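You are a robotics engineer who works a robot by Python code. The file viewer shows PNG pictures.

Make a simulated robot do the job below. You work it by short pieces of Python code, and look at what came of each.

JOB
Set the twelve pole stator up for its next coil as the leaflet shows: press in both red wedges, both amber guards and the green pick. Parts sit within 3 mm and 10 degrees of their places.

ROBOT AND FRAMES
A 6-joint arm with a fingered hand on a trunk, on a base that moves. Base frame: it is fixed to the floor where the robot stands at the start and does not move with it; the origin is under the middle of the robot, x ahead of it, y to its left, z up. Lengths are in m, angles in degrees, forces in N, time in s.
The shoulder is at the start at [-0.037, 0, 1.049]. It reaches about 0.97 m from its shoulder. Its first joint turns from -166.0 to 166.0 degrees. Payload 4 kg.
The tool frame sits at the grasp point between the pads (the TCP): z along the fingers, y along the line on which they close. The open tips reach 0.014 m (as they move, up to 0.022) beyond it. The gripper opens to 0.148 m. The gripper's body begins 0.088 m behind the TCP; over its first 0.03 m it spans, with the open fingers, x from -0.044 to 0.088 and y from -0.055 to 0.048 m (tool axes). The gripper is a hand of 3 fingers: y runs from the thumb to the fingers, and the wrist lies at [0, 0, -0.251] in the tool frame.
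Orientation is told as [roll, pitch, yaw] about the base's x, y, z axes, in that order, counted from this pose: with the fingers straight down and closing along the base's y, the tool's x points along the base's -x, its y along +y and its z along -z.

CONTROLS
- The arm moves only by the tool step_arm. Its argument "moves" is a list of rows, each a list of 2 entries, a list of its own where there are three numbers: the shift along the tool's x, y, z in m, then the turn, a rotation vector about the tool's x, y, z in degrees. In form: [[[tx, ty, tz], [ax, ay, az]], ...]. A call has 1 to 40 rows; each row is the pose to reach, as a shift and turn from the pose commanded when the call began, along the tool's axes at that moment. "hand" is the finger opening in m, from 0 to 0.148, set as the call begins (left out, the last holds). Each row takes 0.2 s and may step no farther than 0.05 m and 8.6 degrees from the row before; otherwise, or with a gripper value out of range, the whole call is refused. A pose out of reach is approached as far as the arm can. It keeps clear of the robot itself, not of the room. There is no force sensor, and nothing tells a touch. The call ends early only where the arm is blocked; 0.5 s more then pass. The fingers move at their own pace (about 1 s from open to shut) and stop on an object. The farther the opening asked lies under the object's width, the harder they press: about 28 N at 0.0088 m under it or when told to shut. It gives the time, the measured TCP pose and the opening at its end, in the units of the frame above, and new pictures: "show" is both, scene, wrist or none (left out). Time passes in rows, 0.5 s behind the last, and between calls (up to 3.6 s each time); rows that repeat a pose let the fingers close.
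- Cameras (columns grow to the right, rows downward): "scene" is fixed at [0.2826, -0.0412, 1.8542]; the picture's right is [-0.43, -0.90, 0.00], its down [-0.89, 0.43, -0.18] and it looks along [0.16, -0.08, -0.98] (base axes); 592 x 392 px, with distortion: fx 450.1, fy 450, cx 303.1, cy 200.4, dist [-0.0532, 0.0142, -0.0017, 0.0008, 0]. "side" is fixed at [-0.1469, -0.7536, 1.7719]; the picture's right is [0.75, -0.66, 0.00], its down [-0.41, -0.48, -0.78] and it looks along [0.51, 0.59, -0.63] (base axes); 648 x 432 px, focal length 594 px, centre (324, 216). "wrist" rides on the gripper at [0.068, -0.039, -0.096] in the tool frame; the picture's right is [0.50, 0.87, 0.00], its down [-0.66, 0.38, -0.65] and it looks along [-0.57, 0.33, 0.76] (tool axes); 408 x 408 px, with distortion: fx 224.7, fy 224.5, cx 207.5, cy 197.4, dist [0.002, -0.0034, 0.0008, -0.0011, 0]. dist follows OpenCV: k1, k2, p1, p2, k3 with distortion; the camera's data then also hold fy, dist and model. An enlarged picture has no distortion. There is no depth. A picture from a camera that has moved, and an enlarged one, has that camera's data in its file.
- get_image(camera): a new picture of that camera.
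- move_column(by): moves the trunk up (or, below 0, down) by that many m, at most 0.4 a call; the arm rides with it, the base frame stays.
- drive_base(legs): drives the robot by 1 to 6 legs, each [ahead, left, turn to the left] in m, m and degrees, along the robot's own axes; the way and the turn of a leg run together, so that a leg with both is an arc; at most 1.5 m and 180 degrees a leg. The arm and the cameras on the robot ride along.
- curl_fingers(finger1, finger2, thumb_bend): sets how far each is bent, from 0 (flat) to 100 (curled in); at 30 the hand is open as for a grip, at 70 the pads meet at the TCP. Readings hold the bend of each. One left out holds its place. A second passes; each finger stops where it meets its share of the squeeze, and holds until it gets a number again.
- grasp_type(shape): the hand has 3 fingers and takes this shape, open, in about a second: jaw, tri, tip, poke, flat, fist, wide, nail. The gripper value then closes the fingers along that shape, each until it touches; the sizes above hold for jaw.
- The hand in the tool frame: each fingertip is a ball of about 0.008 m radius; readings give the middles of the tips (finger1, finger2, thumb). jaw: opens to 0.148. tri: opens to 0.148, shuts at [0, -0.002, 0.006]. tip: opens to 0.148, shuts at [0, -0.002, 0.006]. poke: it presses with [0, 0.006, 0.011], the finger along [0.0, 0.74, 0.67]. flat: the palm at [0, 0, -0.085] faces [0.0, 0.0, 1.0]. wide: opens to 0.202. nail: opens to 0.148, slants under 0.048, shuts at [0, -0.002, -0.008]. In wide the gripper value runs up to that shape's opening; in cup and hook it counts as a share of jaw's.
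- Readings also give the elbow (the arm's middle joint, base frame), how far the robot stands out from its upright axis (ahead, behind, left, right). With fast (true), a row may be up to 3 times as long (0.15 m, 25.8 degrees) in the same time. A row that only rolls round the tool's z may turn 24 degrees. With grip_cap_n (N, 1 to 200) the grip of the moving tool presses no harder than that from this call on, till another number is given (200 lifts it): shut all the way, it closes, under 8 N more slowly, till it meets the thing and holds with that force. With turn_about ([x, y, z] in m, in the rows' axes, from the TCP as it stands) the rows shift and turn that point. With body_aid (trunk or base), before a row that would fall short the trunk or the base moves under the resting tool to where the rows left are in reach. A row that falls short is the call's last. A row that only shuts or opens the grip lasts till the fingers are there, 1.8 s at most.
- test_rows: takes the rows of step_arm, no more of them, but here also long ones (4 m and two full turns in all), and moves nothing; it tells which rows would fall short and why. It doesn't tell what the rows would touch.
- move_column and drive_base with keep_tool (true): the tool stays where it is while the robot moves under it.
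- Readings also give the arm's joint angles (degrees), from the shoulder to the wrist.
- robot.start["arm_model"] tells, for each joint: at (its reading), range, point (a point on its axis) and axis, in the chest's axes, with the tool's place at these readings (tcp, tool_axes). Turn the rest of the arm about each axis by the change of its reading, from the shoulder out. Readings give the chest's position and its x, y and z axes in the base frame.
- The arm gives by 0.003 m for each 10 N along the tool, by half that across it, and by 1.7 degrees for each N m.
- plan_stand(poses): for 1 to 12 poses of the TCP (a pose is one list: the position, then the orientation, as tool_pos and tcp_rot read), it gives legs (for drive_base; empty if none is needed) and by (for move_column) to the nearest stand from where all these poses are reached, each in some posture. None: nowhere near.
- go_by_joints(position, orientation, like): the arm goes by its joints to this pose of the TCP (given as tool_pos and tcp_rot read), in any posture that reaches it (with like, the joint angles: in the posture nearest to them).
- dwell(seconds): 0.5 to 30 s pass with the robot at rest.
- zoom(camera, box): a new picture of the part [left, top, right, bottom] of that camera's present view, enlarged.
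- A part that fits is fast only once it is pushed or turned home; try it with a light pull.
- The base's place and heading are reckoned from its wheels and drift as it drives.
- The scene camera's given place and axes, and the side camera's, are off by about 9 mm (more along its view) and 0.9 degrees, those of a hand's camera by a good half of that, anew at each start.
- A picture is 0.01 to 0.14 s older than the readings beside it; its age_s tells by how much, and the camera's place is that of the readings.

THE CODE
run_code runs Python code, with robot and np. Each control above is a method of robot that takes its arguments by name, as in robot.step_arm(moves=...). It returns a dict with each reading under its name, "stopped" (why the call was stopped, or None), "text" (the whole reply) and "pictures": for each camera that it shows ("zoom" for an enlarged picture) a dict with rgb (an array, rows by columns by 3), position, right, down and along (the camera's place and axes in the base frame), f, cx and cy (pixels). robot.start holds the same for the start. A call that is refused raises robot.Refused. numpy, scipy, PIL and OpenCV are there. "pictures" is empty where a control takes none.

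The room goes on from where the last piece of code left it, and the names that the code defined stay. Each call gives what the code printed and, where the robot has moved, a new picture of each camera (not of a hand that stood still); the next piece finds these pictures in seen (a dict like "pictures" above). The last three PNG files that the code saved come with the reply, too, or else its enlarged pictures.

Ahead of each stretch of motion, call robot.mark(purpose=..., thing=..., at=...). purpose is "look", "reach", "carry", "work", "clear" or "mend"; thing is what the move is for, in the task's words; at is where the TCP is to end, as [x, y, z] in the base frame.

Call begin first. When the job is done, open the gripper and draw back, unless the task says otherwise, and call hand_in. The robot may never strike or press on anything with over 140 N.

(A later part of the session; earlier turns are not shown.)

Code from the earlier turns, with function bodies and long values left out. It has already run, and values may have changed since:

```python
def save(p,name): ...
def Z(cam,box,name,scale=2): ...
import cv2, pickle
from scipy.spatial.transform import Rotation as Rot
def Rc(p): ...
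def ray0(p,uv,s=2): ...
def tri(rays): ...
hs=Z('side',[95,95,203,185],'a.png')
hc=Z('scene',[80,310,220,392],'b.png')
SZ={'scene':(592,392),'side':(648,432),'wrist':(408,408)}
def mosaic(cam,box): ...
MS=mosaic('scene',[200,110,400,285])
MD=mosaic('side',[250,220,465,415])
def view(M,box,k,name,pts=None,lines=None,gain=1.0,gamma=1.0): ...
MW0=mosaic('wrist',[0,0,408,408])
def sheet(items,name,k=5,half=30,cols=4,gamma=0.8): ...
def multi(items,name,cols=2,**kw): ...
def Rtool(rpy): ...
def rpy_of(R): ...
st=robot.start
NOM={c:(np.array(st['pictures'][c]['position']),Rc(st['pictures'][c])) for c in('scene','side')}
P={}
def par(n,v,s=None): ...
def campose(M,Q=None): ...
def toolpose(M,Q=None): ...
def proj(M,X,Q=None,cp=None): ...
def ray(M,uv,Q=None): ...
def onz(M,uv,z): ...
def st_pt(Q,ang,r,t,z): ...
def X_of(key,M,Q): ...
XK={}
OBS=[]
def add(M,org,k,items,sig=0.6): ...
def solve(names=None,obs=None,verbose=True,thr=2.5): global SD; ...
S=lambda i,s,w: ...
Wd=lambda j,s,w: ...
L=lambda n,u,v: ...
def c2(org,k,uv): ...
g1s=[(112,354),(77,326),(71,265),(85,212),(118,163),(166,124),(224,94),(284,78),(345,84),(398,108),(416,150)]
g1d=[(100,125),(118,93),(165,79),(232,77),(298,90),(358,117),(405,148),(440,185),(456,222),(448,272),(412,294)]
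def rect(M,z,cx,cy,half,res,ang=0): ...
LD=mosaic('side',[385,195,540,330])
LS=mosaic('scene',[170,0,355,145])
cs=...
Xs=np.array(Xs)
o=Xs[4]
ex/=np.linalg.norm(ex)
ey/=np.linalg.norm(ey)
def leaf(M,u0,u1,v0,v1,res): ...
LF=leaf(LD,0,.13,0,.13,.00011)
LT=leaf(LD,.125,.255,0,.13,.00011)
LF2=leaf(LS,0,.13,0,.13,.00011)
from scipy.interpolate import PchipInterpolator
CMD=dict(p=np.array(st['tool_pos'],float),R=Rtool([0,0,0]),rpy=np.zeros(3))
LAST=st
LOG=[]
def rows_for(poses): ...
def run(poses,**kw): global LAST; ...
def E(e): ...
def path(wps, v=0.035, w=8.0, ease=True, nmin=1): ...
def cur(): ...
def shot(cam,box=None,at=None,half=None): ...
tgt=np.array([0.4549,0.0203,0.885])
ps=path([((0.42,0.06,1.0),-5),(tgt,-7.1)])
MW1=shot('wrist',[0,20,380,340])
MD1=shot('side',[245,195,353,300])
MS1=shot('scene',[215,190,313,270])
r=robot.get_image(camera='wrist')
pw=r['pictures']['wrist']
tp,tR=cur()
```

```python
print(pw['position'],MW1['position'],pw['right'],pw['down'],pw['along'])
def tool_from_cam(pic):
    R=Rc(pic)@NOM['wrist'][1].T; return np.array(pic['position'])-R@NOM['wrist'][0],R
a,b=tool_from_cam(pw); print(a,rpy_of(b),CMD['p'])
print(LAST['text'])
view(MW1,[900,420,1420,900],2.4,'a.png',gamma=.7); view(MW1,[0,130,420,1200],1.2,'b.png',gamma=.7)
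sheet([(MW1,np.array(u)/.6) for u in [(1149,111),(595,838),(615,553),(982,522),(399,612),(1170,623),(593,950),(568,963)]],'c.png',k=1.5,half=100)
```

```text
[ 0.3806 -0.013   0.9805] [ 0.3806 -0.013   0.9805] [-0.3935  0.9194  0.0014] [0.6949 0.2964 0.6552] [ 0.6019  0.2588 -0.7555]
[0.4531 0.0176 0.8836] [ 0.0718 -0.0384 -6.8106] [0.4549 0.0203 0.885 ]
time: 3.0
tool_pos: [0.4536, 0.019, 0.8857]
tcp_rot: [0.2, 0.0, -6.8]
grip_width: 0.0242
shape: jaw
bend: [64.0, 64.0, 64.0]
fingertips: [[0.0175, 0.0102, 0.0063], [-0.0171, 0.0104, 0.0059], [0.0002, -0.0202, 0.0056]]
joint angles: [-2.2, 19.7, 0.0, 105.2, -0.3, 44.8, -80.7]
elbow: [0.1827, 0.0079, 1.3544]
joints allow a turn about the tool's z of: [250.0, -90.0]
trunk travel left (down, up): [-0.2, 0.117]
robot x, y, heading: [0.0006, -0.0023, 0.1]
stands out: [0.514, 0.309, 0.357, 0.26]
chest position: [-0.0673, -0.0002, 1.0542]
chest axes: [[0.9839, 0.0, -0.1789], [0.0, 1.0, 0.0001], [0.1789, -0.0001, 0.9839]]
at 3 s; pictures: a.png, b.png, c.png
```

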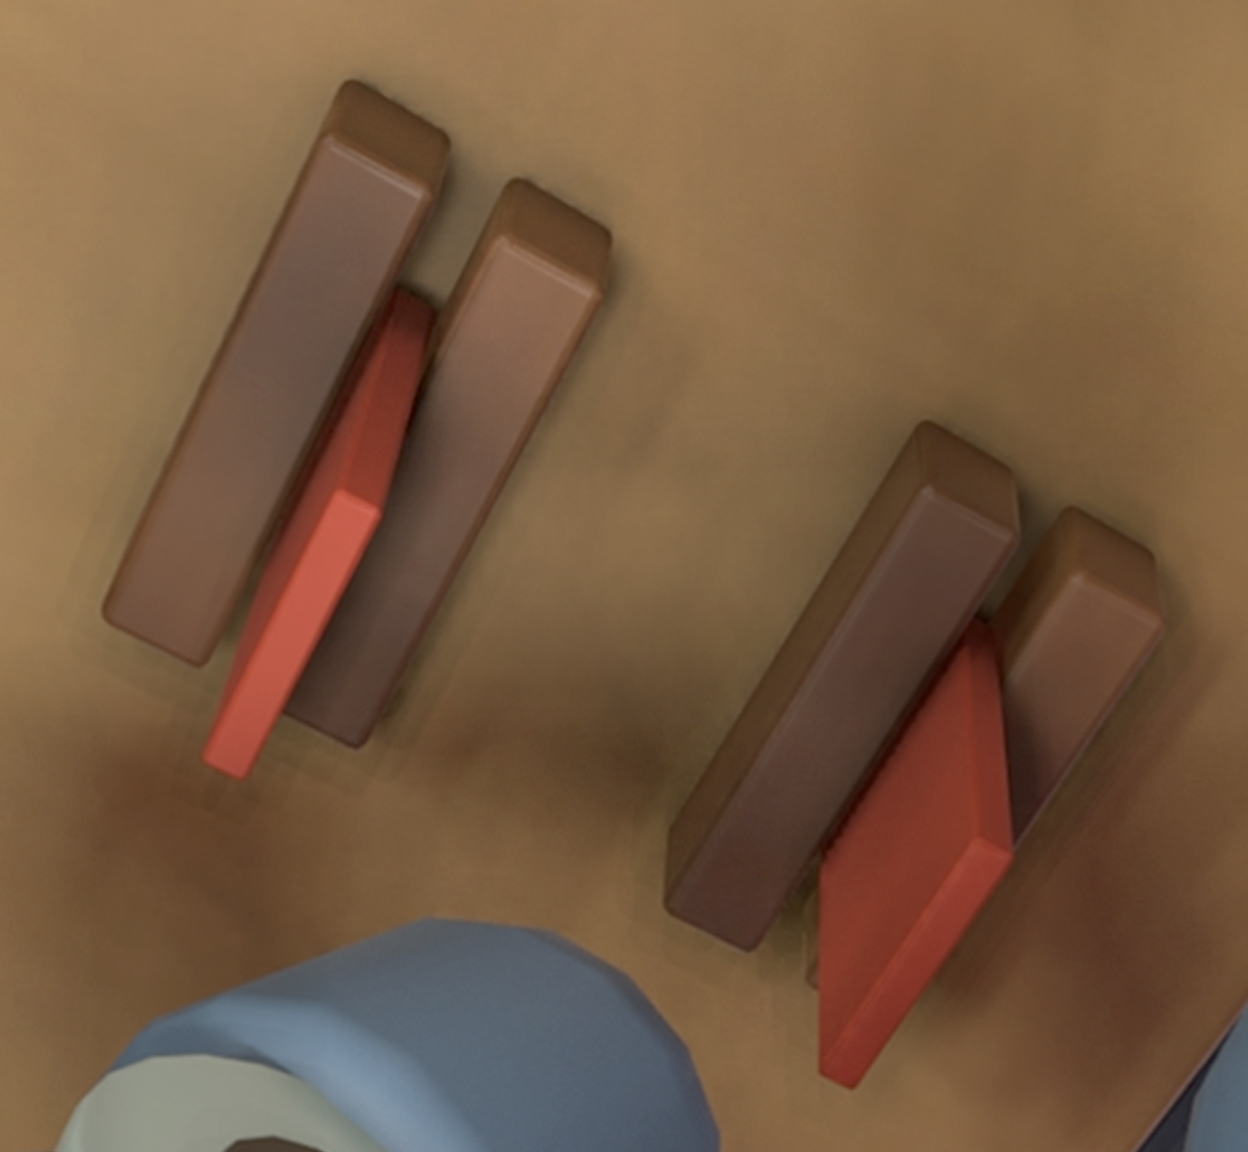

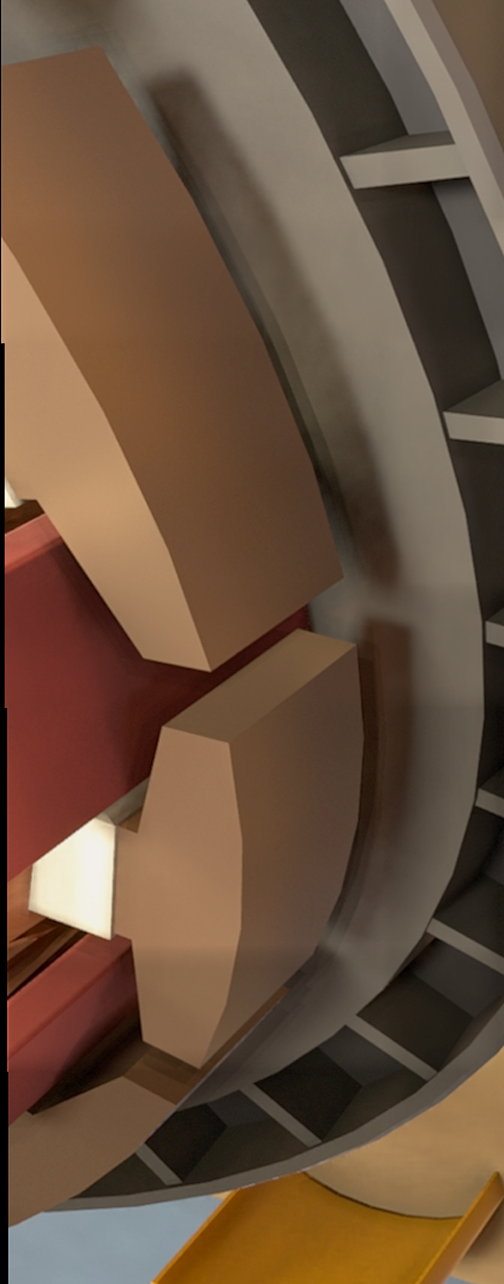

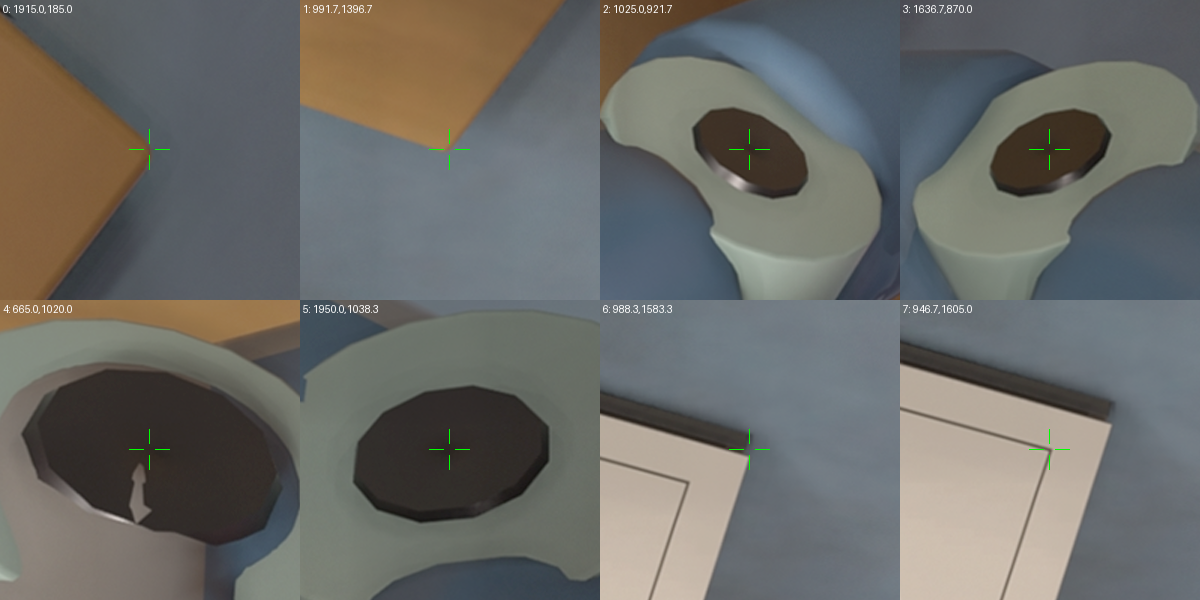

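```python
def dp(name,*Ms):
    par(name,np.zeros(6),[.0008]*3+[np.radians(.12)]*3)
    for M in Ms: M['dp']=name
dp('dp0',MW0,hs,hc); dp('dp1',MW1,MD1,MS1)
add(MW1,(900,420),2.4,[(L('wR',-1,-1),(339,490)),(L('wR',-1,1),(381,510)),(L('wR',1,-1),(202,761)),(L('wR',1,1),(243,781)),(L('wL',-1,-1),(979,837)),(L('wL',-1,1),(1014,854)),(L('wL',1,-1),(819,1073)),(L('wL',1,1),(854,1091))],1.2)
add(MW1,(0,130),1.2,[(S(5,-1,'o'),(211,671)),(S(5,-1,'i'),(143,659)),(S(5,-1,'b'),(344,576)),(S(5,1,'b'),(103,46)),(S(4,1,'i'),(162,726)),(S(4,1,'o'),(230,742)),(S(4,1,'b'),(357,644)),(S(4,-1,'i'),(142,1040)),(S(4,-1,'o'),(203,1068))],1.5)
add(MW1,(0,0),1,[(('board',-1,1),(1917,186)),(('board',1,1),(990,1399))],3)
par('pinD1',[.03,-.01,.008]);par('pinM1',[.05,-.04,.009])
add(MW1,(0,0),1,[(('pin','pinD1',270,1),(1025.5,921)),(('pin','pinD1',30,-1),(1636.7,870)),(('pin','pinM1',270,1),(670,1024)),(('pin','pinM1',30,-1),(1949,1038))],4)
add(MD1,(100,0),2,[(('pin','pinD1',270,1),(482,800)),(('pin','pinD1',30,-1),(230,747)),(('pin','pinM1',270,1),(537,755))],1)
solve()
for n in P: print(n,P[n],SD[n])
def sph(M,c,r):
    p,R=campose(M); d=c-p; D=np.linalg.norm(d); d/=D; a=np.cross(d,[.3,.2,1]);a/=np.linalg.norm(a);b=np.cross(d,a)
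    t=np.linspace(0,2*np.pi,40); rr=r*np.sqrt(1-r*r/D/D)
    return proj(M,c-d*r*r/D+rr*(np.cos(t)[:,None]*a+np.sin(t)[:,None]*b))
def tipl(M,r=.008,tips=None):
    tp,tR=toolpose(M); return [sph(M,tp+tR@t,r) for t in (M['tips'] if tips is None else tips)]
view(MW1,[850,700,1850,1400],1.2,'a.png',lines=tipl(MW1),gamma=.7); view(MD1,[140,270,440,470],4,'b.png',lines=tipl(MD1),gamma=.7)
hs['tips']=np.array(st['fingertips']); view(hs,[100,100,540,420],2.5,'c.png',lines=tipl(hs),gamma=.7)
```

```text
rms(sig) 1.1337572863505714
  big scene ('shoe', 2, -1, 'o') [-1.9838 -0.4229]
  big scene ('shoe', 2, 1, 'o') [0.0506 2.1071]
  big wrist ('pin', 'pinD1', 270, 1) [-39.3447 -33.2345]
  big wrist ('pin', 'pinD1', 30, -1) [-7.369  20.4359]
  big wrist ('pin', 'pinM1', 270, 1) [12.7978  3.5367]
  big side ('pin', 'pinD1', 270, 1) [-1.412   5.8247]
  big side ('pin', 'pinD1', 30, -1) [ 1.9706 -7.6358]
scene [-0.0054 -0.0024  0.0038  0.0113  0.0151  0.0098] [0.0016 0.0015 0.0035 0.0013 0.0017 0.0024]
side [ 0.0002 -0.0023  0.0043  0.0078  0.0047  0.0094] [0.0026 0.0028 0.0037 0.0011 0.002  0.0016]
wrist [-0.0045 -0.0022 -0.0063  0.01   -0.0033 -0.0053] [0.0003 0.0021 0.0025 0.0021 0.0024 0.002 ]
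stator [ 0.4544 -0.1337  0.898  -0.6509] [0.0009 0.001  0.0034 0.0024]
shoe [0.0586 0.062  0.0135 0.0141 0.014 ] [0.0002 0.0002 0.0001 0.0001 0.0001]
wedge [0.0556 0.0022 0.0079 0.011 ] [0.0002 0.0001 0.     0.0001]
shaft [0.0784] [0.0004]
board [ 0.4742 -0.1364  0.806  -0.1272  0.1297  0.1798] [0.001  0.001  0.0035 0.0025 0.0004 0.0005]
wL [ 0.4535  0.0178  0.8385 -0.1223] [0.0008 0.0008 0.0035 0.0078]
wR [ 0.4491 -0.017   0.8387 -0.1273] [0.0008 0.0008 0.0035 0.0071]
picktop [ 0.5532 -0.0138  0.9099] [0.0009 0.0009 0.0034]
spool [ 0.5467 -0.2816  0.9175] [0.0013 0.0014 0.0034]
pinD0 [ 0.0784 -0.0109  0.0083] [0.0004 0.0033 0.0004]
pinM0 [ 0.0667 -0.0429  0.0092] [0.0003 0.0033 0.0004]
rivA [ 0.0786 -0.0349] [0.0008 0.0033]
rivB [ 0.0825 -0.0254] [0.0008 0.0033]
dp0 [-0.      0.0002  0.0001 -0.0001 -0.0001  0.0004] [0.0007 0.0007 0.0007 0.0018 0.0017 0.0018]
dp1 [-0.0001 -0.0004 -0.0001 -0.0006  0.0009  0.0008] [0.0007 0.0007 0.0007 0.0018 0.0018 0.0019]
pinD1 [ 0.0355 -0.011   0.0115] [0.0005 0.0035 0.0008]
pinM1 [ 0.0505 -0.0346  0.0082] [0.0003 0.0033 0.0006]
at 3 s; pictures: a.png, b.png, c.png
```

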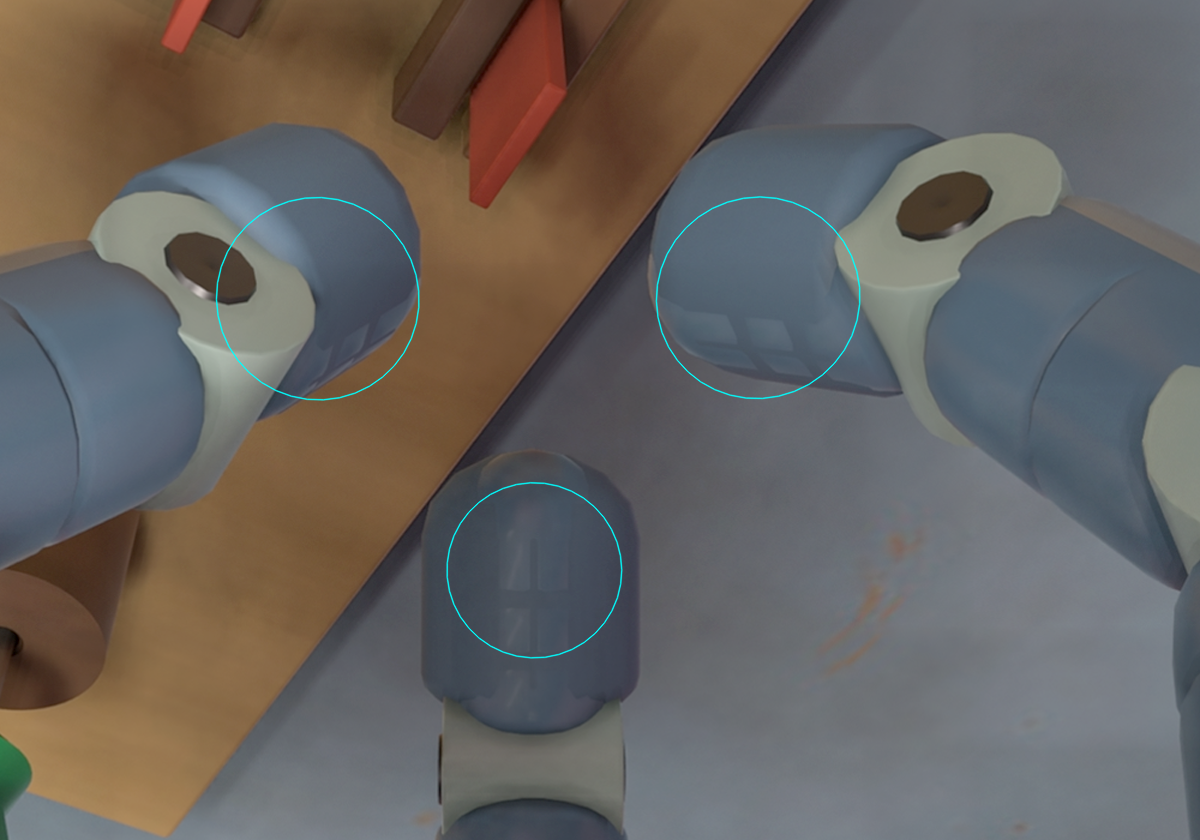

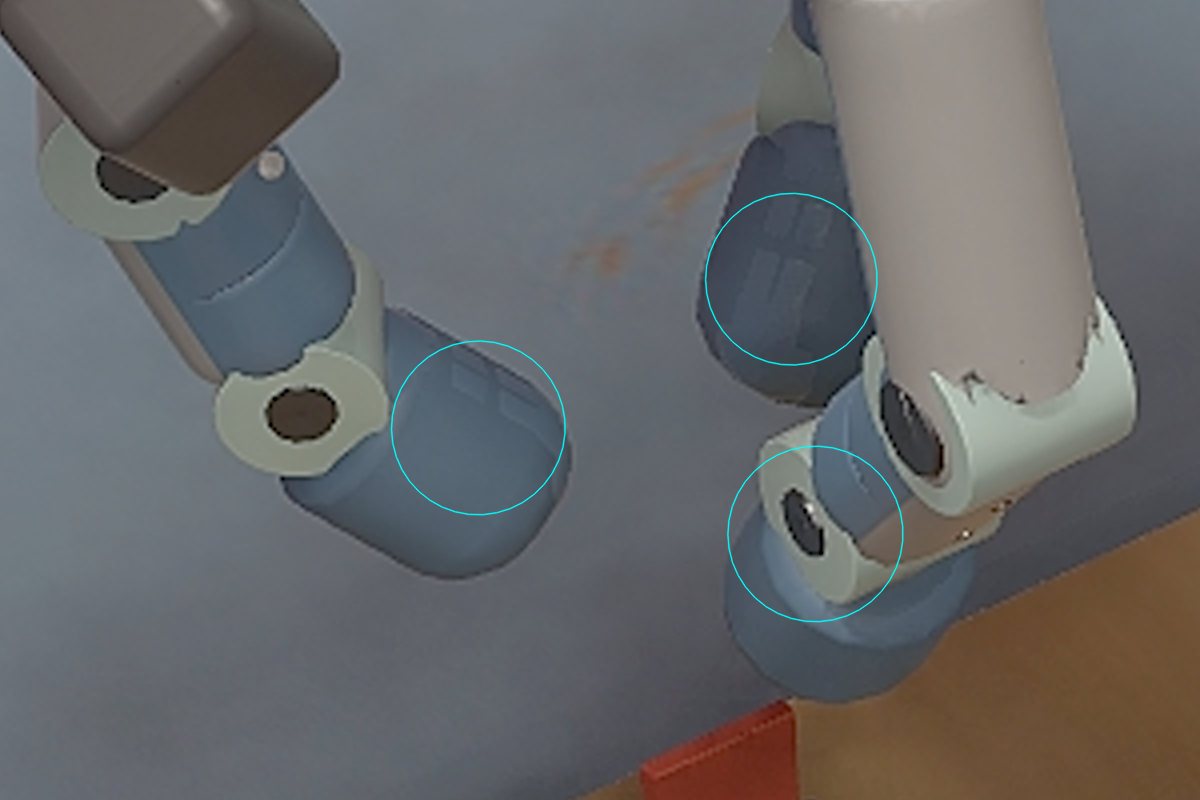

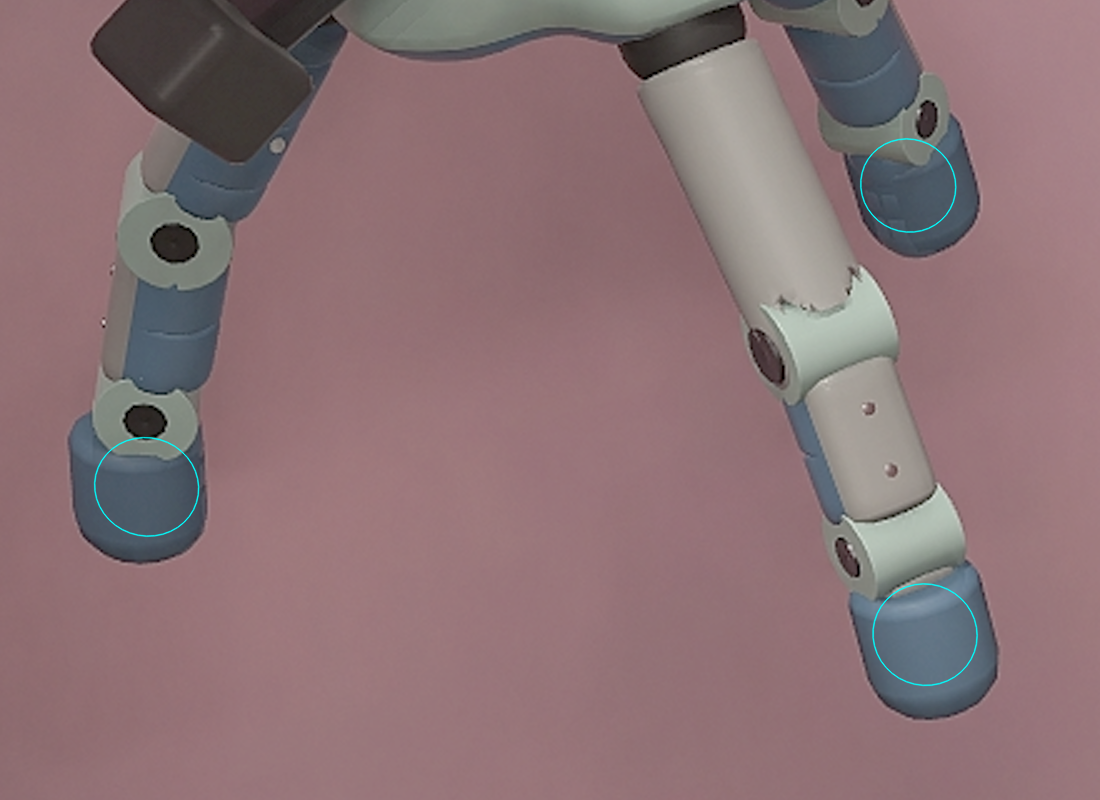

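```python
for n in ['pinD0','pinM0','pinD1','pinM1']: par(n+'t',P[n])
for i,(M,key,uv,s) in enumerate(OBS):
    if key[0]=='pin' and key[2]==270 and key[1].startswith('pin'): OBS[i]=(M,('pin',key[1]+'t',270,key[3]),uv,s)
OBS[:]=[o for o in OBS if not(o[1][0]=='shoe' and o[1][1]==2)]
solve()
for n in P:
    if n[:3] in('pin','wri','dp0','dp1','sta'): print(n,P[n],SD[n])
for a,b,tips in (('pinD0','pinM0',(.082,.006)),('pinD1','pinM1',(.0202,.006)),('pinD0t','pinM0t',(.082,.006)),('pinD1t','pinM1t',(.0202,.006))):
    print(a,'mid len',np.linalg.norm(P[a][:2]-P[b][:2]),'ang',np.degrees(np.arctan2(*(P[a][:2]-P[b][:2]))),'distal',[round(float(np.hypot(tips[0]-P[a][0],tips[1]-P[a][1]+dz))*1e3,1) for dz in (0,.002,.004,.006)])
MDa=shot('side',[255,135,330,215]); view(MDa,[60,0,560,480],2.4,'a.png',gamma=.6)
```

```text
rms(sig) 0.6336670988406188
wrist [-0.0021 -0.0018 -0.0048  0.0103 -0.0019 -0.0059] [0.0024 0.0021 0.0029 0.0022 0.0025 0.0026]
stator [ 0.4549 -0.1309  0.8969 -0.6494] [0.0011 0.0028 0.0035 0.0028]
pinD0 [ 0.0799 -0.0098  0.0056] [0.0016 0.0034 0.0026]
pinM0 [ 0.0685 -0.0419  0.0062] [0.0016 0.0034 0.0026]
dp0 [-0.0001  0.0001  0.0002 -0.0002 -0.0005  0.0006] [0.0007 0.0007 0.0007 0.0019 0.0017 0.0018]
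dp1 [-0.0001 -0.0003 -0.0002 -0.0003  0.0013  0.0003] [0.0007 0.0007 0.0007 0.0019 0.0019 0.0019]
pinD1 [ 0.038  -0.0033  0.0058] [0.0015 0.0039 0.003 ]
pinM1 [ 0.0458 -0.0661  0.0388] [0.0012 0.0019 0.0017]
pinD0t [ 0.0759 -0.0103  0.0084] [0.0028 0.0034 0.0007]
pinM0t [ 0.0637 -0.0417  0.0094] [0.0028 0.0033 0.0007]
pinD1t [ 0.0283 -0.0077  0.0084] [0.0029 0.0035 0.0007]
pinM1t [ 0.0483 -0.0345  0.0089] [0.0028 0.0034 0.0006]
pinD0 mid len 0.03409903322049637 ang 19.603778554357614 distal [15.9, 17.9, 19.9, 21.9]
pinD1 mid len 0.06326965474798135 ang -7.143930439543014 distal [20.1, 21.1, 22.2, 23.5]
pinD0t mid len 0.033717119776363505 ang 21.252707974873175 distal [17.4, 19.3, 21.2, 23.1]
pinD1t mid len 0.03346241751170498 ang -36.82751696303588 distal [15.9, 17.6, 19.4, 21.3]
at 3 s; pictures: a.png
```

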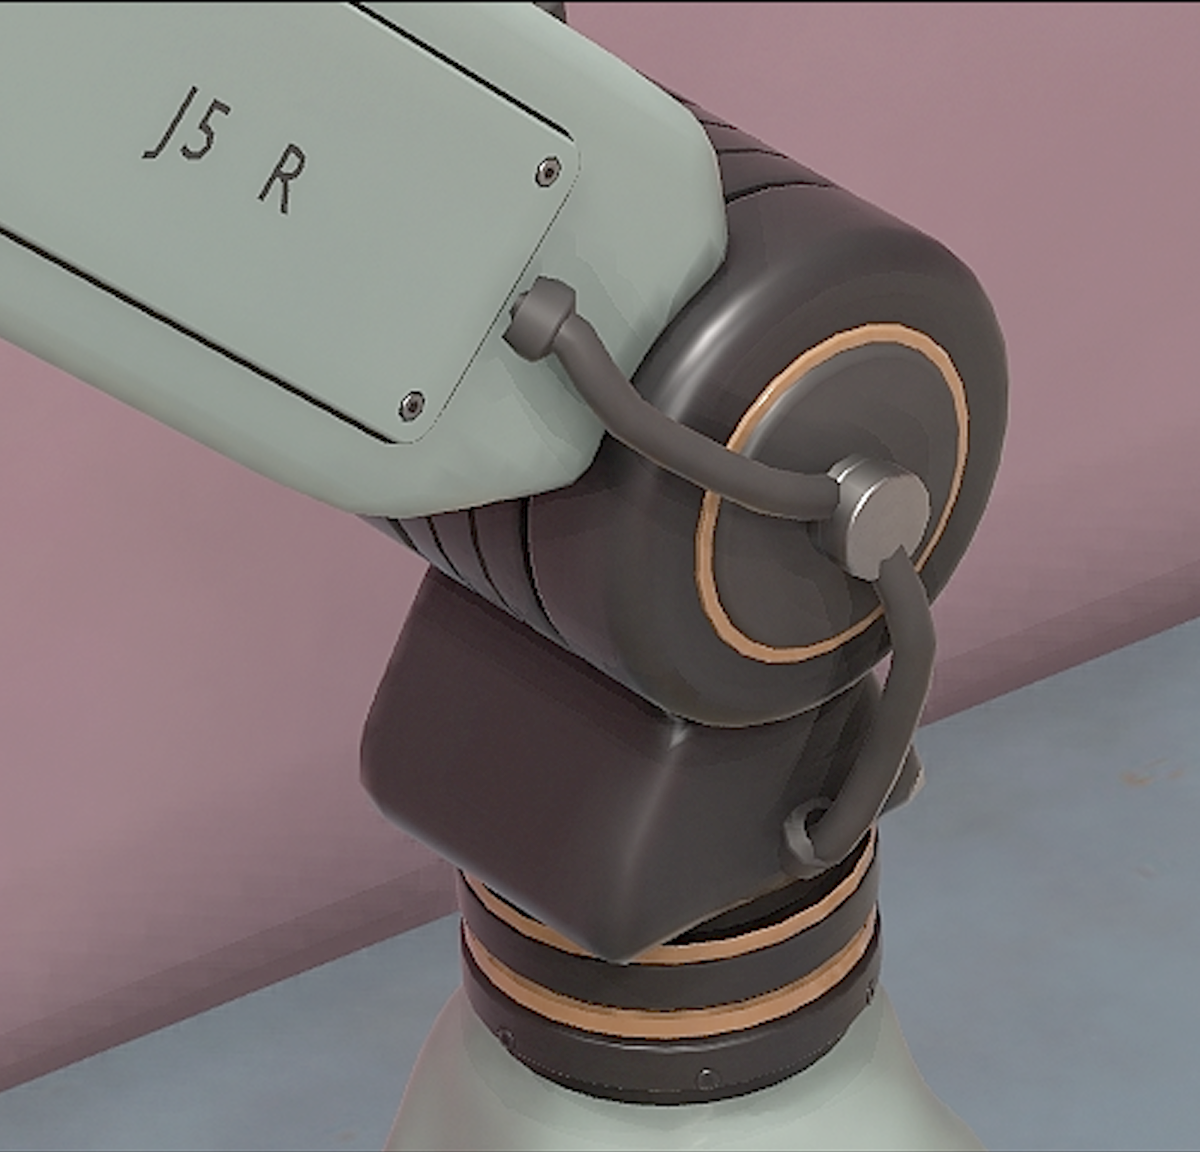

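```python
def _hub(key,M,Q):
    tp,tR=toolpose(M,Q); a=np.radians(-key[1]); w=Q['hub'][0]*key[2]
    return tp+tR@np.array([w*np.cos(a),w*np.sin(a),-.2508])
XK['hub']=_hub; par('hub',[.06]); MDa['dp']='dp1'
add(MDa,(60,0),2.4,[(('hub',-80.7,-1),(889,524))],1); add(MS1,(0,0),2,[(('hub',-80.7,-1),(393.5,89))],1.5)
def _pin2(key,M,Q):
    _,n,ph,s,wi=key; g=Q[n]; a=np.radians(ph); tp,tR=toolpose(M,Q); w=s*Q['pw'][wi]
    return tp+tR@np.array([g[0]*np.cos(a)-w*np.sin(a),g[0]*np.sin(a)+w*np.cos(a),g[1]])
XK['pin2']=_pin2; par('pw',[.0083,.009,.0083,.009],.002)
for i,(M,key,uv,s) in enumerate(OBS):
    if key[0]=='pin' and key[1].startswith('pin'): OBS[i]=(M,('pin2',key[1],key[2],key[3],(0 if key[1][3]=='D' else 1)+(2 if key[1].endswith('t') else 0)),uv,s)
for n in list(P):
    if n.startswith('pin'): P[n]=P[n][:2].copy()
P['pinM1']=np.array([.055,-.034])
add(MW1,(850,700),1.2,[(('pin2','pinD1',150,1,0),(439,770)),(('pin2','pinD1',150,-1,0),(626,770))],4)
solve()
for n in P: print(n,P[n],SD[n])
for a,b,tips in (('pinD0','pinM0',(.082,.006)),('pinD1','pinM1',(.0202,.006)),('pinD0t','pinM0t',(.082,.006)),('pinD1t','pinM1t',(.0202,.006))):
    print(a,'mid len',np.linalg.norm(P[a][:2]-P[b][:2]),'ang',np.degrees(np.arctan2(*(P[a][:2]-P[b][:2]))),'distal',[round(float(np.hypot(tips[0]-P[a][0],tips[1]-P[a][1]+dz))*1e3,1) for dz in (0,.002,.004,.006)])
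view(MW1,[850,700,1850,1400],1.2,'a.png',lines=tipl(MW1),gamma=.7); view(MD1,[140,270,440,470],4,'b.png',lines=tipl(MD1),gamma=.7)
view(hs,[100,100,540,420],2.5,'c.png',lines=tipl(hs),gamma=.7)
```

```text
rms(sig) 0.631239303614261
scene [-0.0048 -0.0036  0.0004  0.011   0.0149  0.0089] [0.0016 0.0013 0.0019 0.0013 0.0017 0.0024]
side [ 0.0015 -0.0048  0.0021  0.0078  0.0038  0.0086] [0.0026 0.0016 0.0031 0.0011 0.0019 0.0017]
wrist [-0.0051  0.     -0.0093  0.0108 -0.002  -0.006 ] [0.0004 0.0006 0.0006 0.0019 0.0023 0.0023]
stator [ 0.4545 -0.1341  0.9016 -0.6497] [0.0009 0.001  0.0013 0.0024]
shoe [0.0586 0.062  0.0135 0.0141 0.014 ] [0.0002 0.0002 0.0001 0.     0.0001]
wedge [0.0555 0.0022 0.0079 0.011 ] [0.0002 0.0001 0.     0.0001]
shaft [0.0784] [0.0004]
board [ 0.4743 -0.1368  0.8097 -0.1261  0.1297  0.1797] [0.001  0.001  0.0016 0.0025 0.0004 0.0005]
wL [ 0.4535  0.0173  0.8422 -0.1216] [0.0008 0.0008 0.0015 0.0078]
wR [ 0.4491 -0.0175  0.8423 -0.1264] [0.0008 0.0008 0.0015 0.0071]
picktop [ 0.5531 -0.0141  0.9135] [0.0009 0.0009 0.0014]
spool [ 0.5469 -0.2819  0.9212] [0.0013 0.0013 0.0013]
pinD0 [ 0.078  -0.0144] [0.0004 0.001 ]
pinM0 [ 0.0666 -0.0465] [0.0005 0.001 ]
rivA [ 0.0791 -0.0385] [0.0009 0.0012]
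rivB [ 0.083 -0.029] [0.0009 0.0012]
dp0 [-0.0001  0.0002  0.     -0.0003 -0.0005  0.0003] [0.0007 0.0007 0.0007 0.0018 0.0017 0.0018]
dp1 [-0.0001 -0.0003 -0.0001  0.      0.0007  0.0002] [0.0007 0.0007 0.0007 0.0018 0.0014 0.0019]
pinD1 [ 0.0361 -0.0078] [0.0003 0.0009]
pinM1 [ 0.0494 -0.0389] [0.0004 0.0011]
pinD0t [ 0.0793 -0.0149] [0.0006 0.001 ]
pinM0t [ 0.0671 -0.0461] [0.0006 0.0009]
pinD1t [ 0.0317 -0.0123] [0.0005 0.0011]
pinM1t [ 0.0518 -0.0392] [0.0005 0.0009]
hub [0.0481] [0.0007]
pw [0.0087 0.0093 0.0083 0.009 ] [0.0003 0.0007 0.0005 0.0005]
pinD0 mid len 0.03408060726782678 ang 19.606279318618427 distal [20.8, 22.8, 24.7, 26.7]
pinD1 mid len 0.03387809897002354 ang -23.173269171446076 distal [21.0, 22.4, 23.9, 25.4]
pinD0t mid len 0.033533380303564855 ang 21.35979294365 distal [21.1, 23.0, 25.0, 27.0]
pinD1t mid len 0.03357478563837764 ang -36.679729236689646 distal [21.6, 23.4, 25.1, 26.9]
at 3 s; pictures: a.png, b.png, c.png
```

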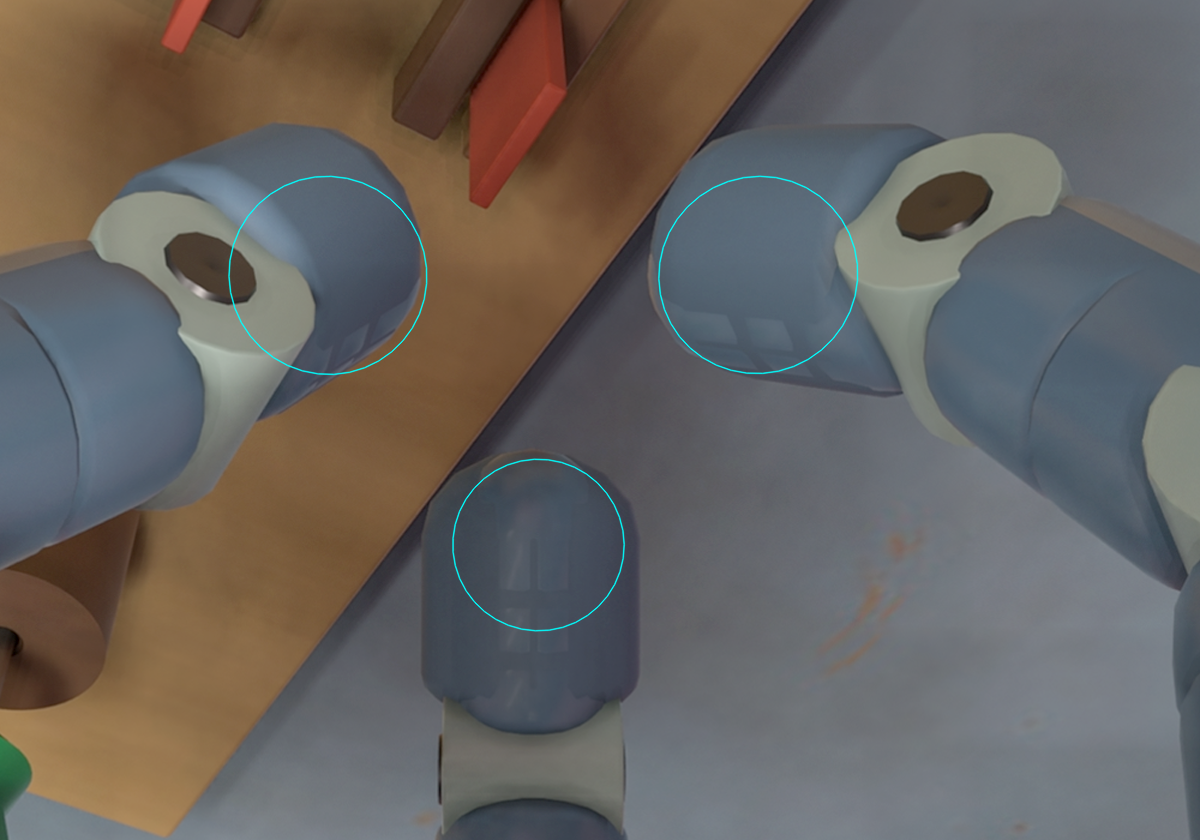

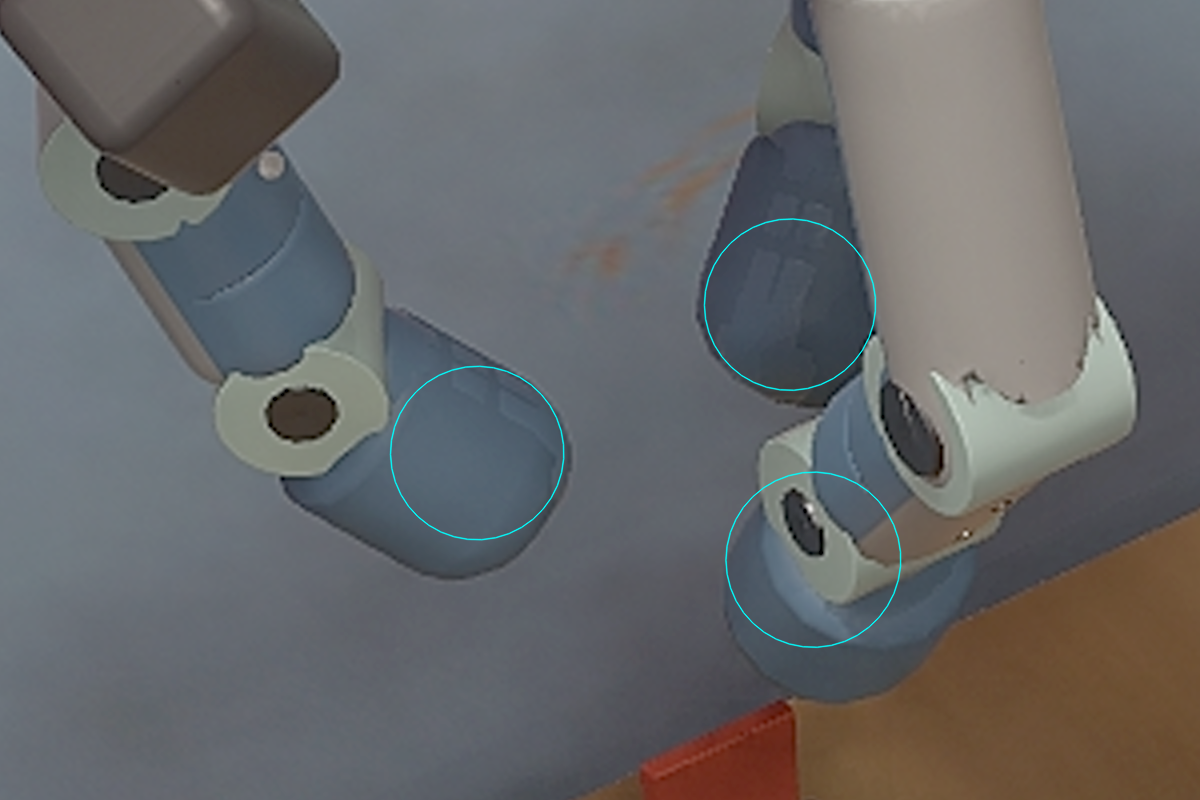

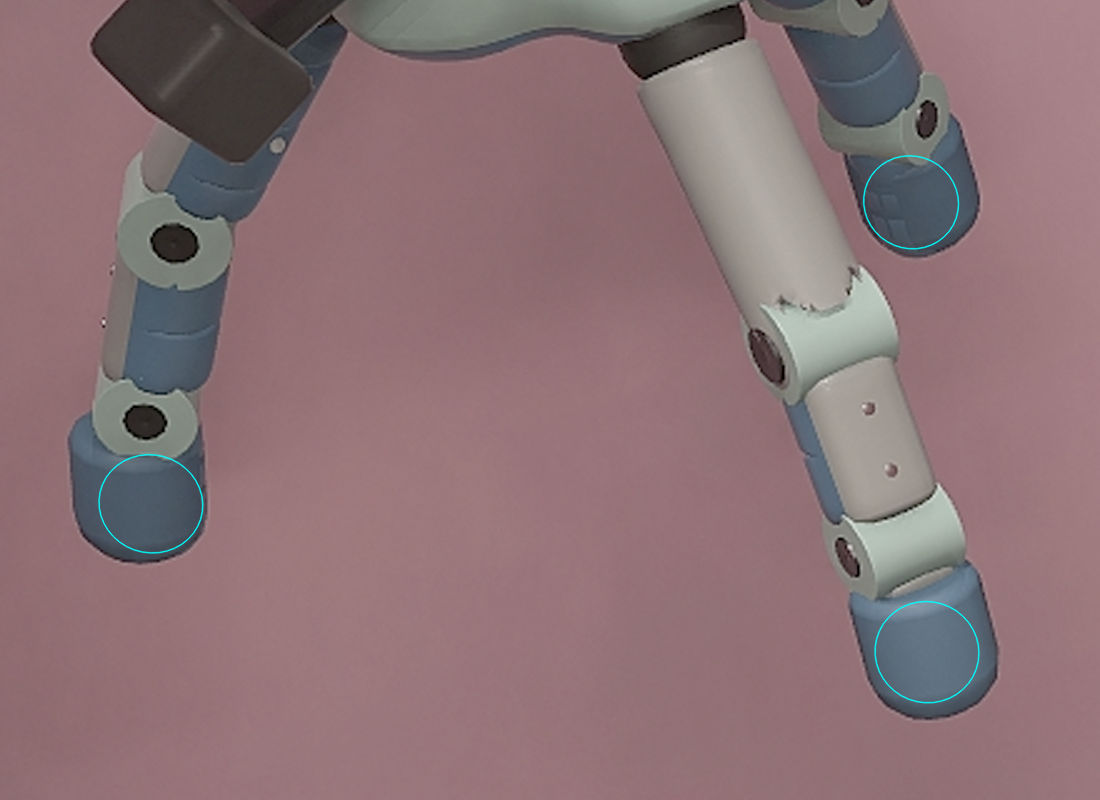

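```python
def circ(r,z,a0=0,a1=360,n=120): return np.array([st_pt(P,a,r,0,z) for a in np.linspace(a0,a1,n)])
ln=lambda M:[(proj(M,circ(.078,-.021)),(0,255,255)),(proj(M,circ(.069,-.021)),(255,255,0)),(proj(M,circ(.078,-.031)),(255,0,255))]
view(MS,[400,330,850,770],2.6,'a.png',lines=ln(MS),gamma=.7); view(MD,[335,260,805,660],2.6,'b.png',lines=ln(MD),gamma=.6)
view(MW1,[0,0,700,1250],1,'c.png',lines=ln(MW1),gamma=.7)
def loc(X):
    d=X-P['stator'][:3]; return round(np.hypot(d[0],d[1])*1e3,1),round(np.degrees(np.arctan2(d[1],d[0])-P['stator'][3])%360,1),round(d[2]*1e3,1)
for a,b in [((320,832),(228,427)),((505,912),(203,603)),((208,662),(366,318)),((705,897),(265,714)),((872,790),(428,819))]:
    x,e=tri([ray(MS,c2((430,350),3,a)),ray(MD,c2((370,210),3,b))]); print('coil',loc(x),e[0])
G1=np.array([tri([ray(MS,c2((355,250),5,a)),ray(MD,c2((720,275),5,b))])[0] for a,b in zip(g1s,g1d)]); print(G1)
zt=G1[:,2].mean()
g2s=[(745,347),(695,345),(644,383),(610,432),(595,488),(596,546),(608,600),(634,652)]
G2=np.array([onz(MS,c2((355,250),5,a),zt) for a in g2s]); print(G2,[loc(x) for x in G2])
```

```text
coil (np.float64(46.4), np.float64(150.4), np.float64(6.6)) 2.926216057034618e-05
coil (np.float64(44.9), np.float64(180.3), np.float64(1.9)) 7.401483391482433e-05
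coil (np.float64(46.1), np.float64(119.8), np.float64(6.2)) 0.000157878840070439
coil (np.float64(45.9), np.float64(210.4), np.float64(7.3)) 0.00014952396075484657
coil (np.float64(46.4), np.float64(240.3), np.float64(7.0)) 7.772239495601446e-06
[[ 0.5828 -0.0927  0.8404]
 [ 0.586  -0.0912  0.8406]
 [ 0.5903 -0.0927  0.8405]
 [ 0.594  -0.0957  0.8404]
 [ 0.5967 -0.0998  0.8402]
 [ 0.5981 -0.1046  0.8398]
 [ 0.5981 -0.1096  0.8402]
 [ 0.5971 -0.1143  0.8404]
 [ 0.5944 -0.1184  0.8412]
 [ 0.5909 -0.1212  0.8404]
 [ 0.5873 -0.121   0.8404]]
[[ 0.5616 -0.1371  0.8404]
 [ 0.5634 -0.1336  0.8404]
 [ 0.5624 -0.1287  0.8404]
 [ 0.56   -0.1247  0.8404]
 [ 0.5565 -0.1217  0.8404]
 [ 0.5523 -0.1197  0.8404]
 [ 0.548  -0.1187  0.8404]
 [ 0.5433 -0.1187  0.8404]] [(np.float64(107.1), np.float64(35.7), np.float64(-61.2)), (np.float64(108.9), np.float64(37.5), np.float64(-61.2)), (np.float64(108.1), np.float64(40.1), np.float64(-61.2)), (np.float64(106.0), np.float64(42.4), np.float64(-61.2)), (np.float64(102.8), np.float64(44.2), np.float64(-61.2)), (np.float64(98.8), np.float64(45.6), np.float64(-61.2)), (np.float64(94.7), np.float64(46.6), np.float64(-61.2)), (np.float64(90.2), np.float64(47.1), np.float64(-61.2))]
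at 3 s; pictures: a.png, b.png, c.png
```

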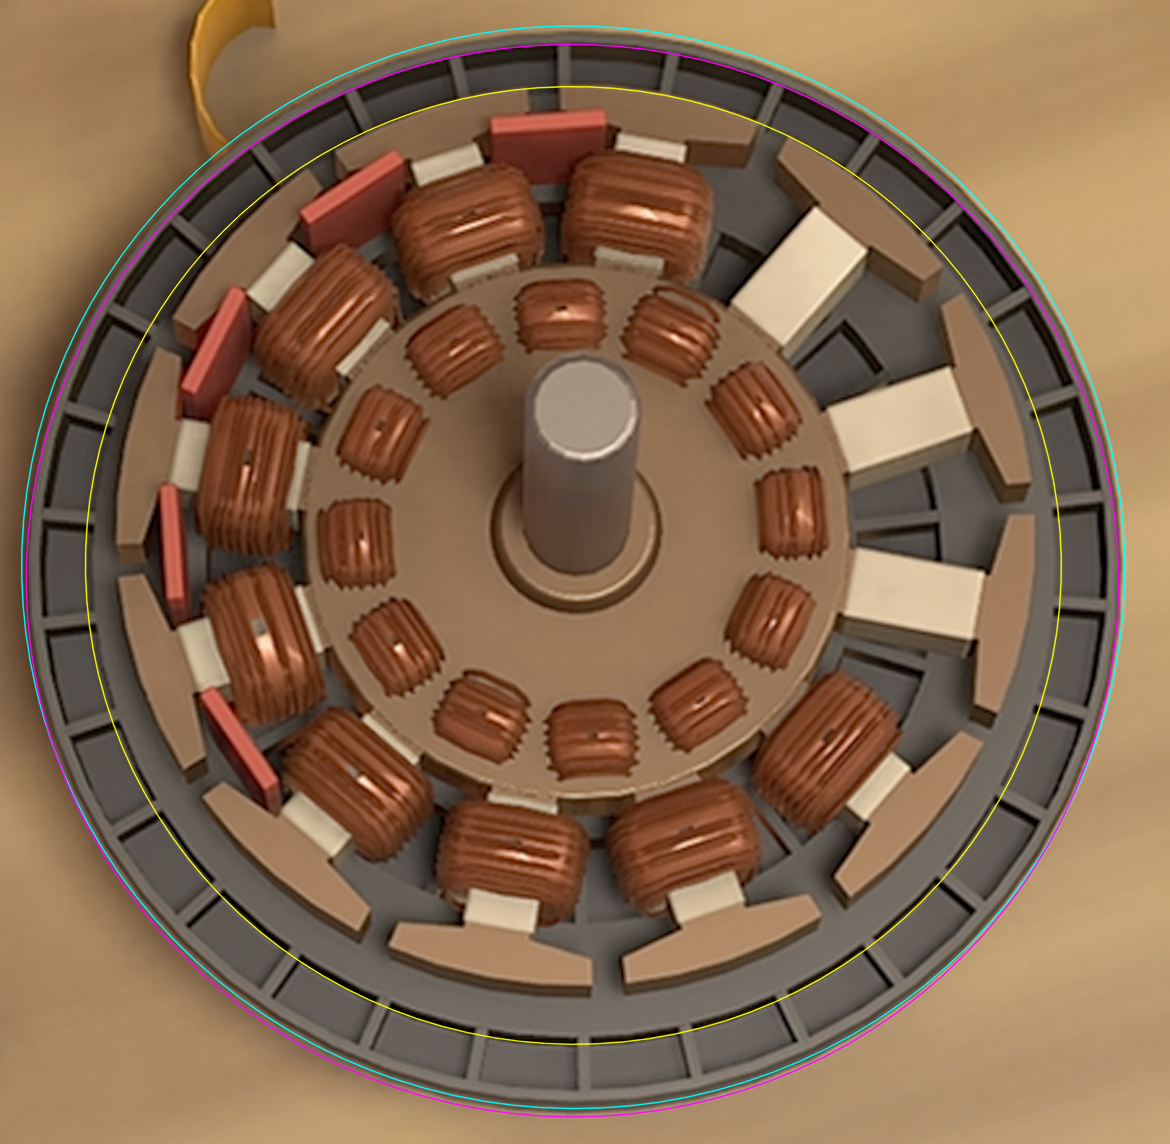

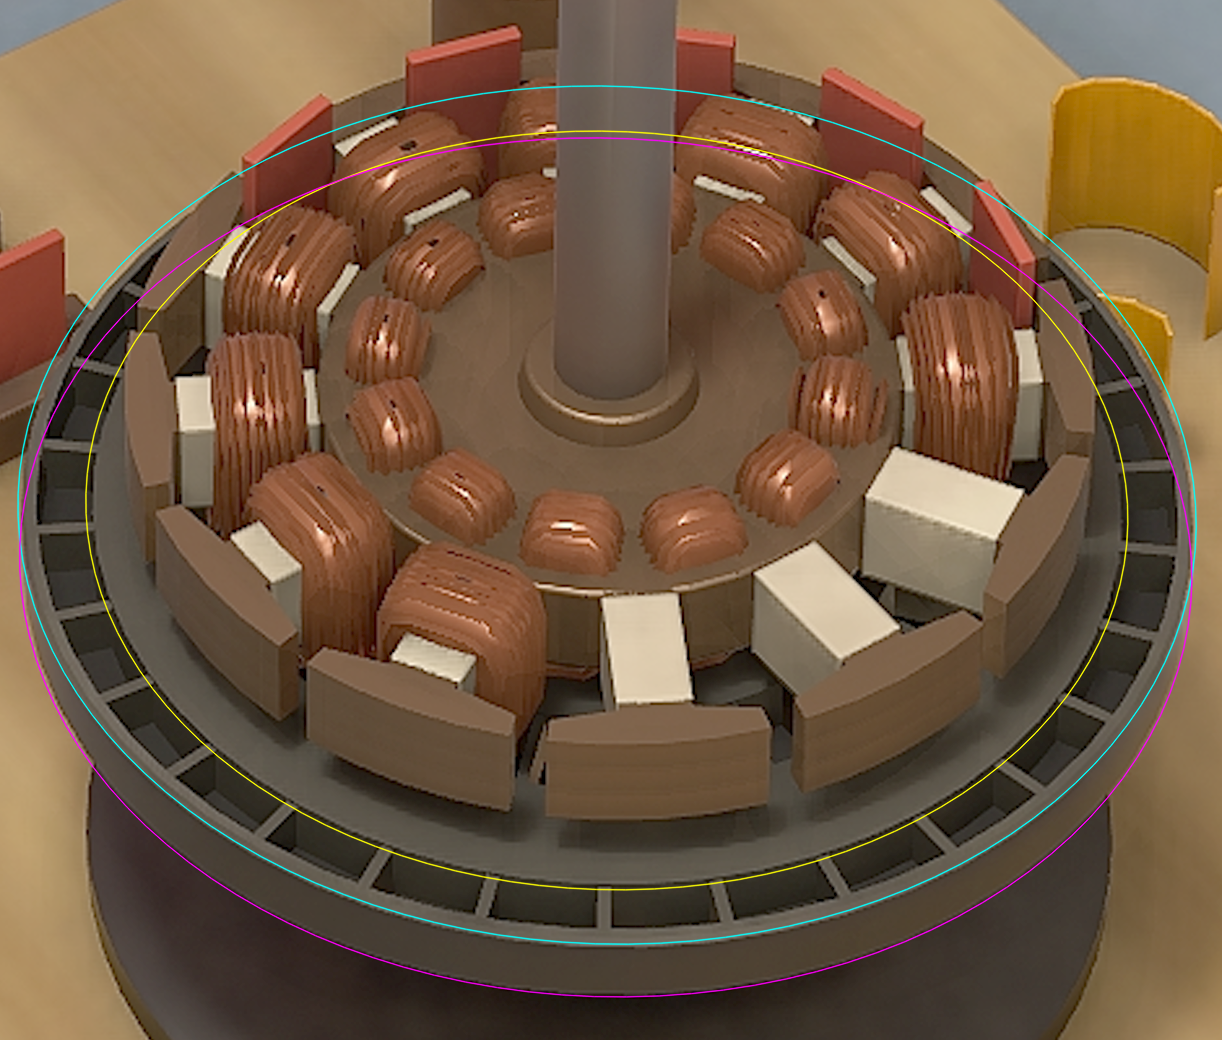

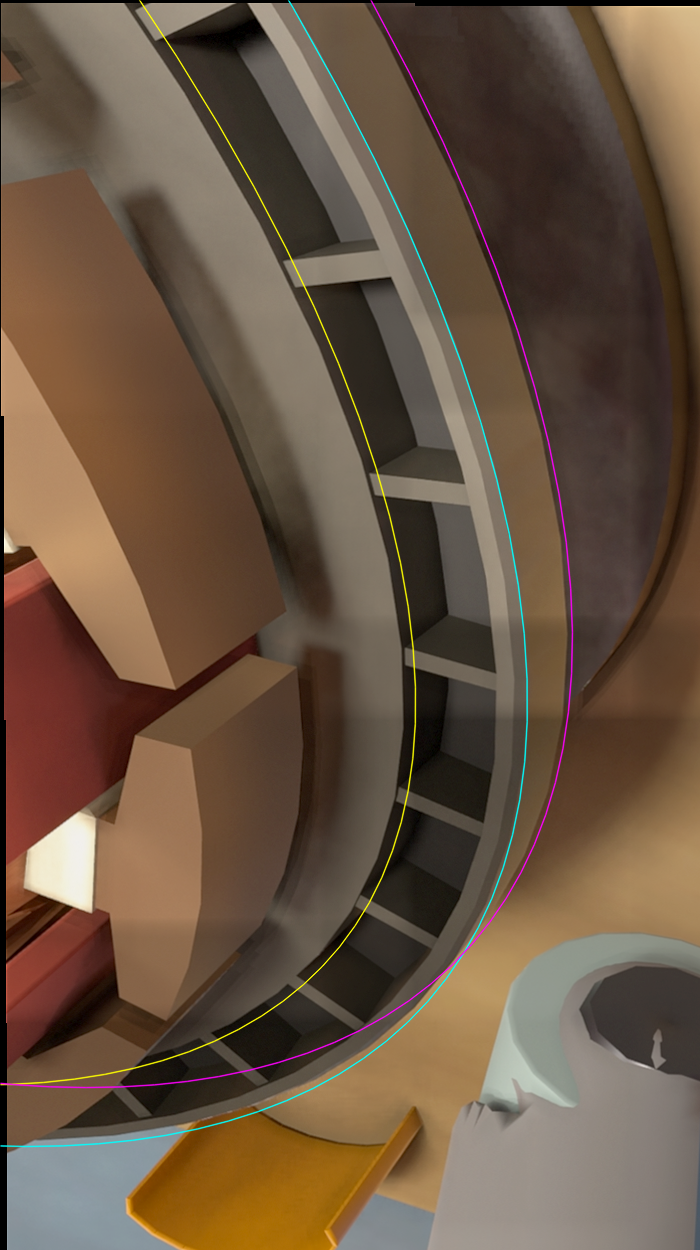

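```python
ERR=toolpose(MW1)[0]-CMD['p']; YERR=rpy_of(toolpose(MW1)[1])-CMD['rpy']; print(ERR,YERR)
def ydir(psi): return np.array([-np.sin(np.radians(psi)),np.cos(np.radians(psi)),0])
gW1=np.r_[P['wL'][:2],P['wL'][2]+.002]+.0028*ydir(-7.1)
print(gW1)
r=run(path([(gW1+[0,0,.014]-ERR,-7.1-.3)],v=.015),hand=0.014)
def wedge_lines(M,g,h=.032):
    W=P['wedge'];a=g[3]; c=np.array([[g[0]+u*W[2]*np.cos(a)-v*W[1]/2*np.sin(a),g[1]+u*W[2]*np.sin(a)+v*W[1]/2*np.cos(a),g[2]] for u,v in((1,1),(1,-1),(-1,-1),(-1,1),(1,1))])
    return [(proj(M,c),(0,255,0))]
MW2=shot('wrist',[90,80,330,260]); 
view(MW2,[0,0,1440,1080],.9,'a.png',lines=tipl(MW2)+wedge_lines(MW2,P['wL'])+wedge_lines(MW2,P['wR']),gamma=.7)
a,b=tool_from_cam(MW2); print(a,rpy_of(b))
```

```text
[-0.0014 -0.0016  0.0006] [0.1962 0.0389 0.3126]
[0.4538 0.0201 0.8442]
t 4.1 stopped None pos [0.4543, 0.0221, 0.8582] err mm [-0.9121  0.4213  0.6478] rot [0.2, -0.1, -7.3] w 0.0129
   tips [[0.0105, 0.0063, 0.0045], [-0.0109, 0.0057, 0.0058], [-0.0002, -0.0138, 0.0052]] q [-2.5, 22.4, 0.0, 105.9, -0.4, 41.2, -79.9] bend [68.0, 68.0, 66.0]
[0.453  0.0207 0.8577] [ 0.0824 -0.1488 -7.3015]
at 4 s; pictures: scene, wrist, side, a.png
```

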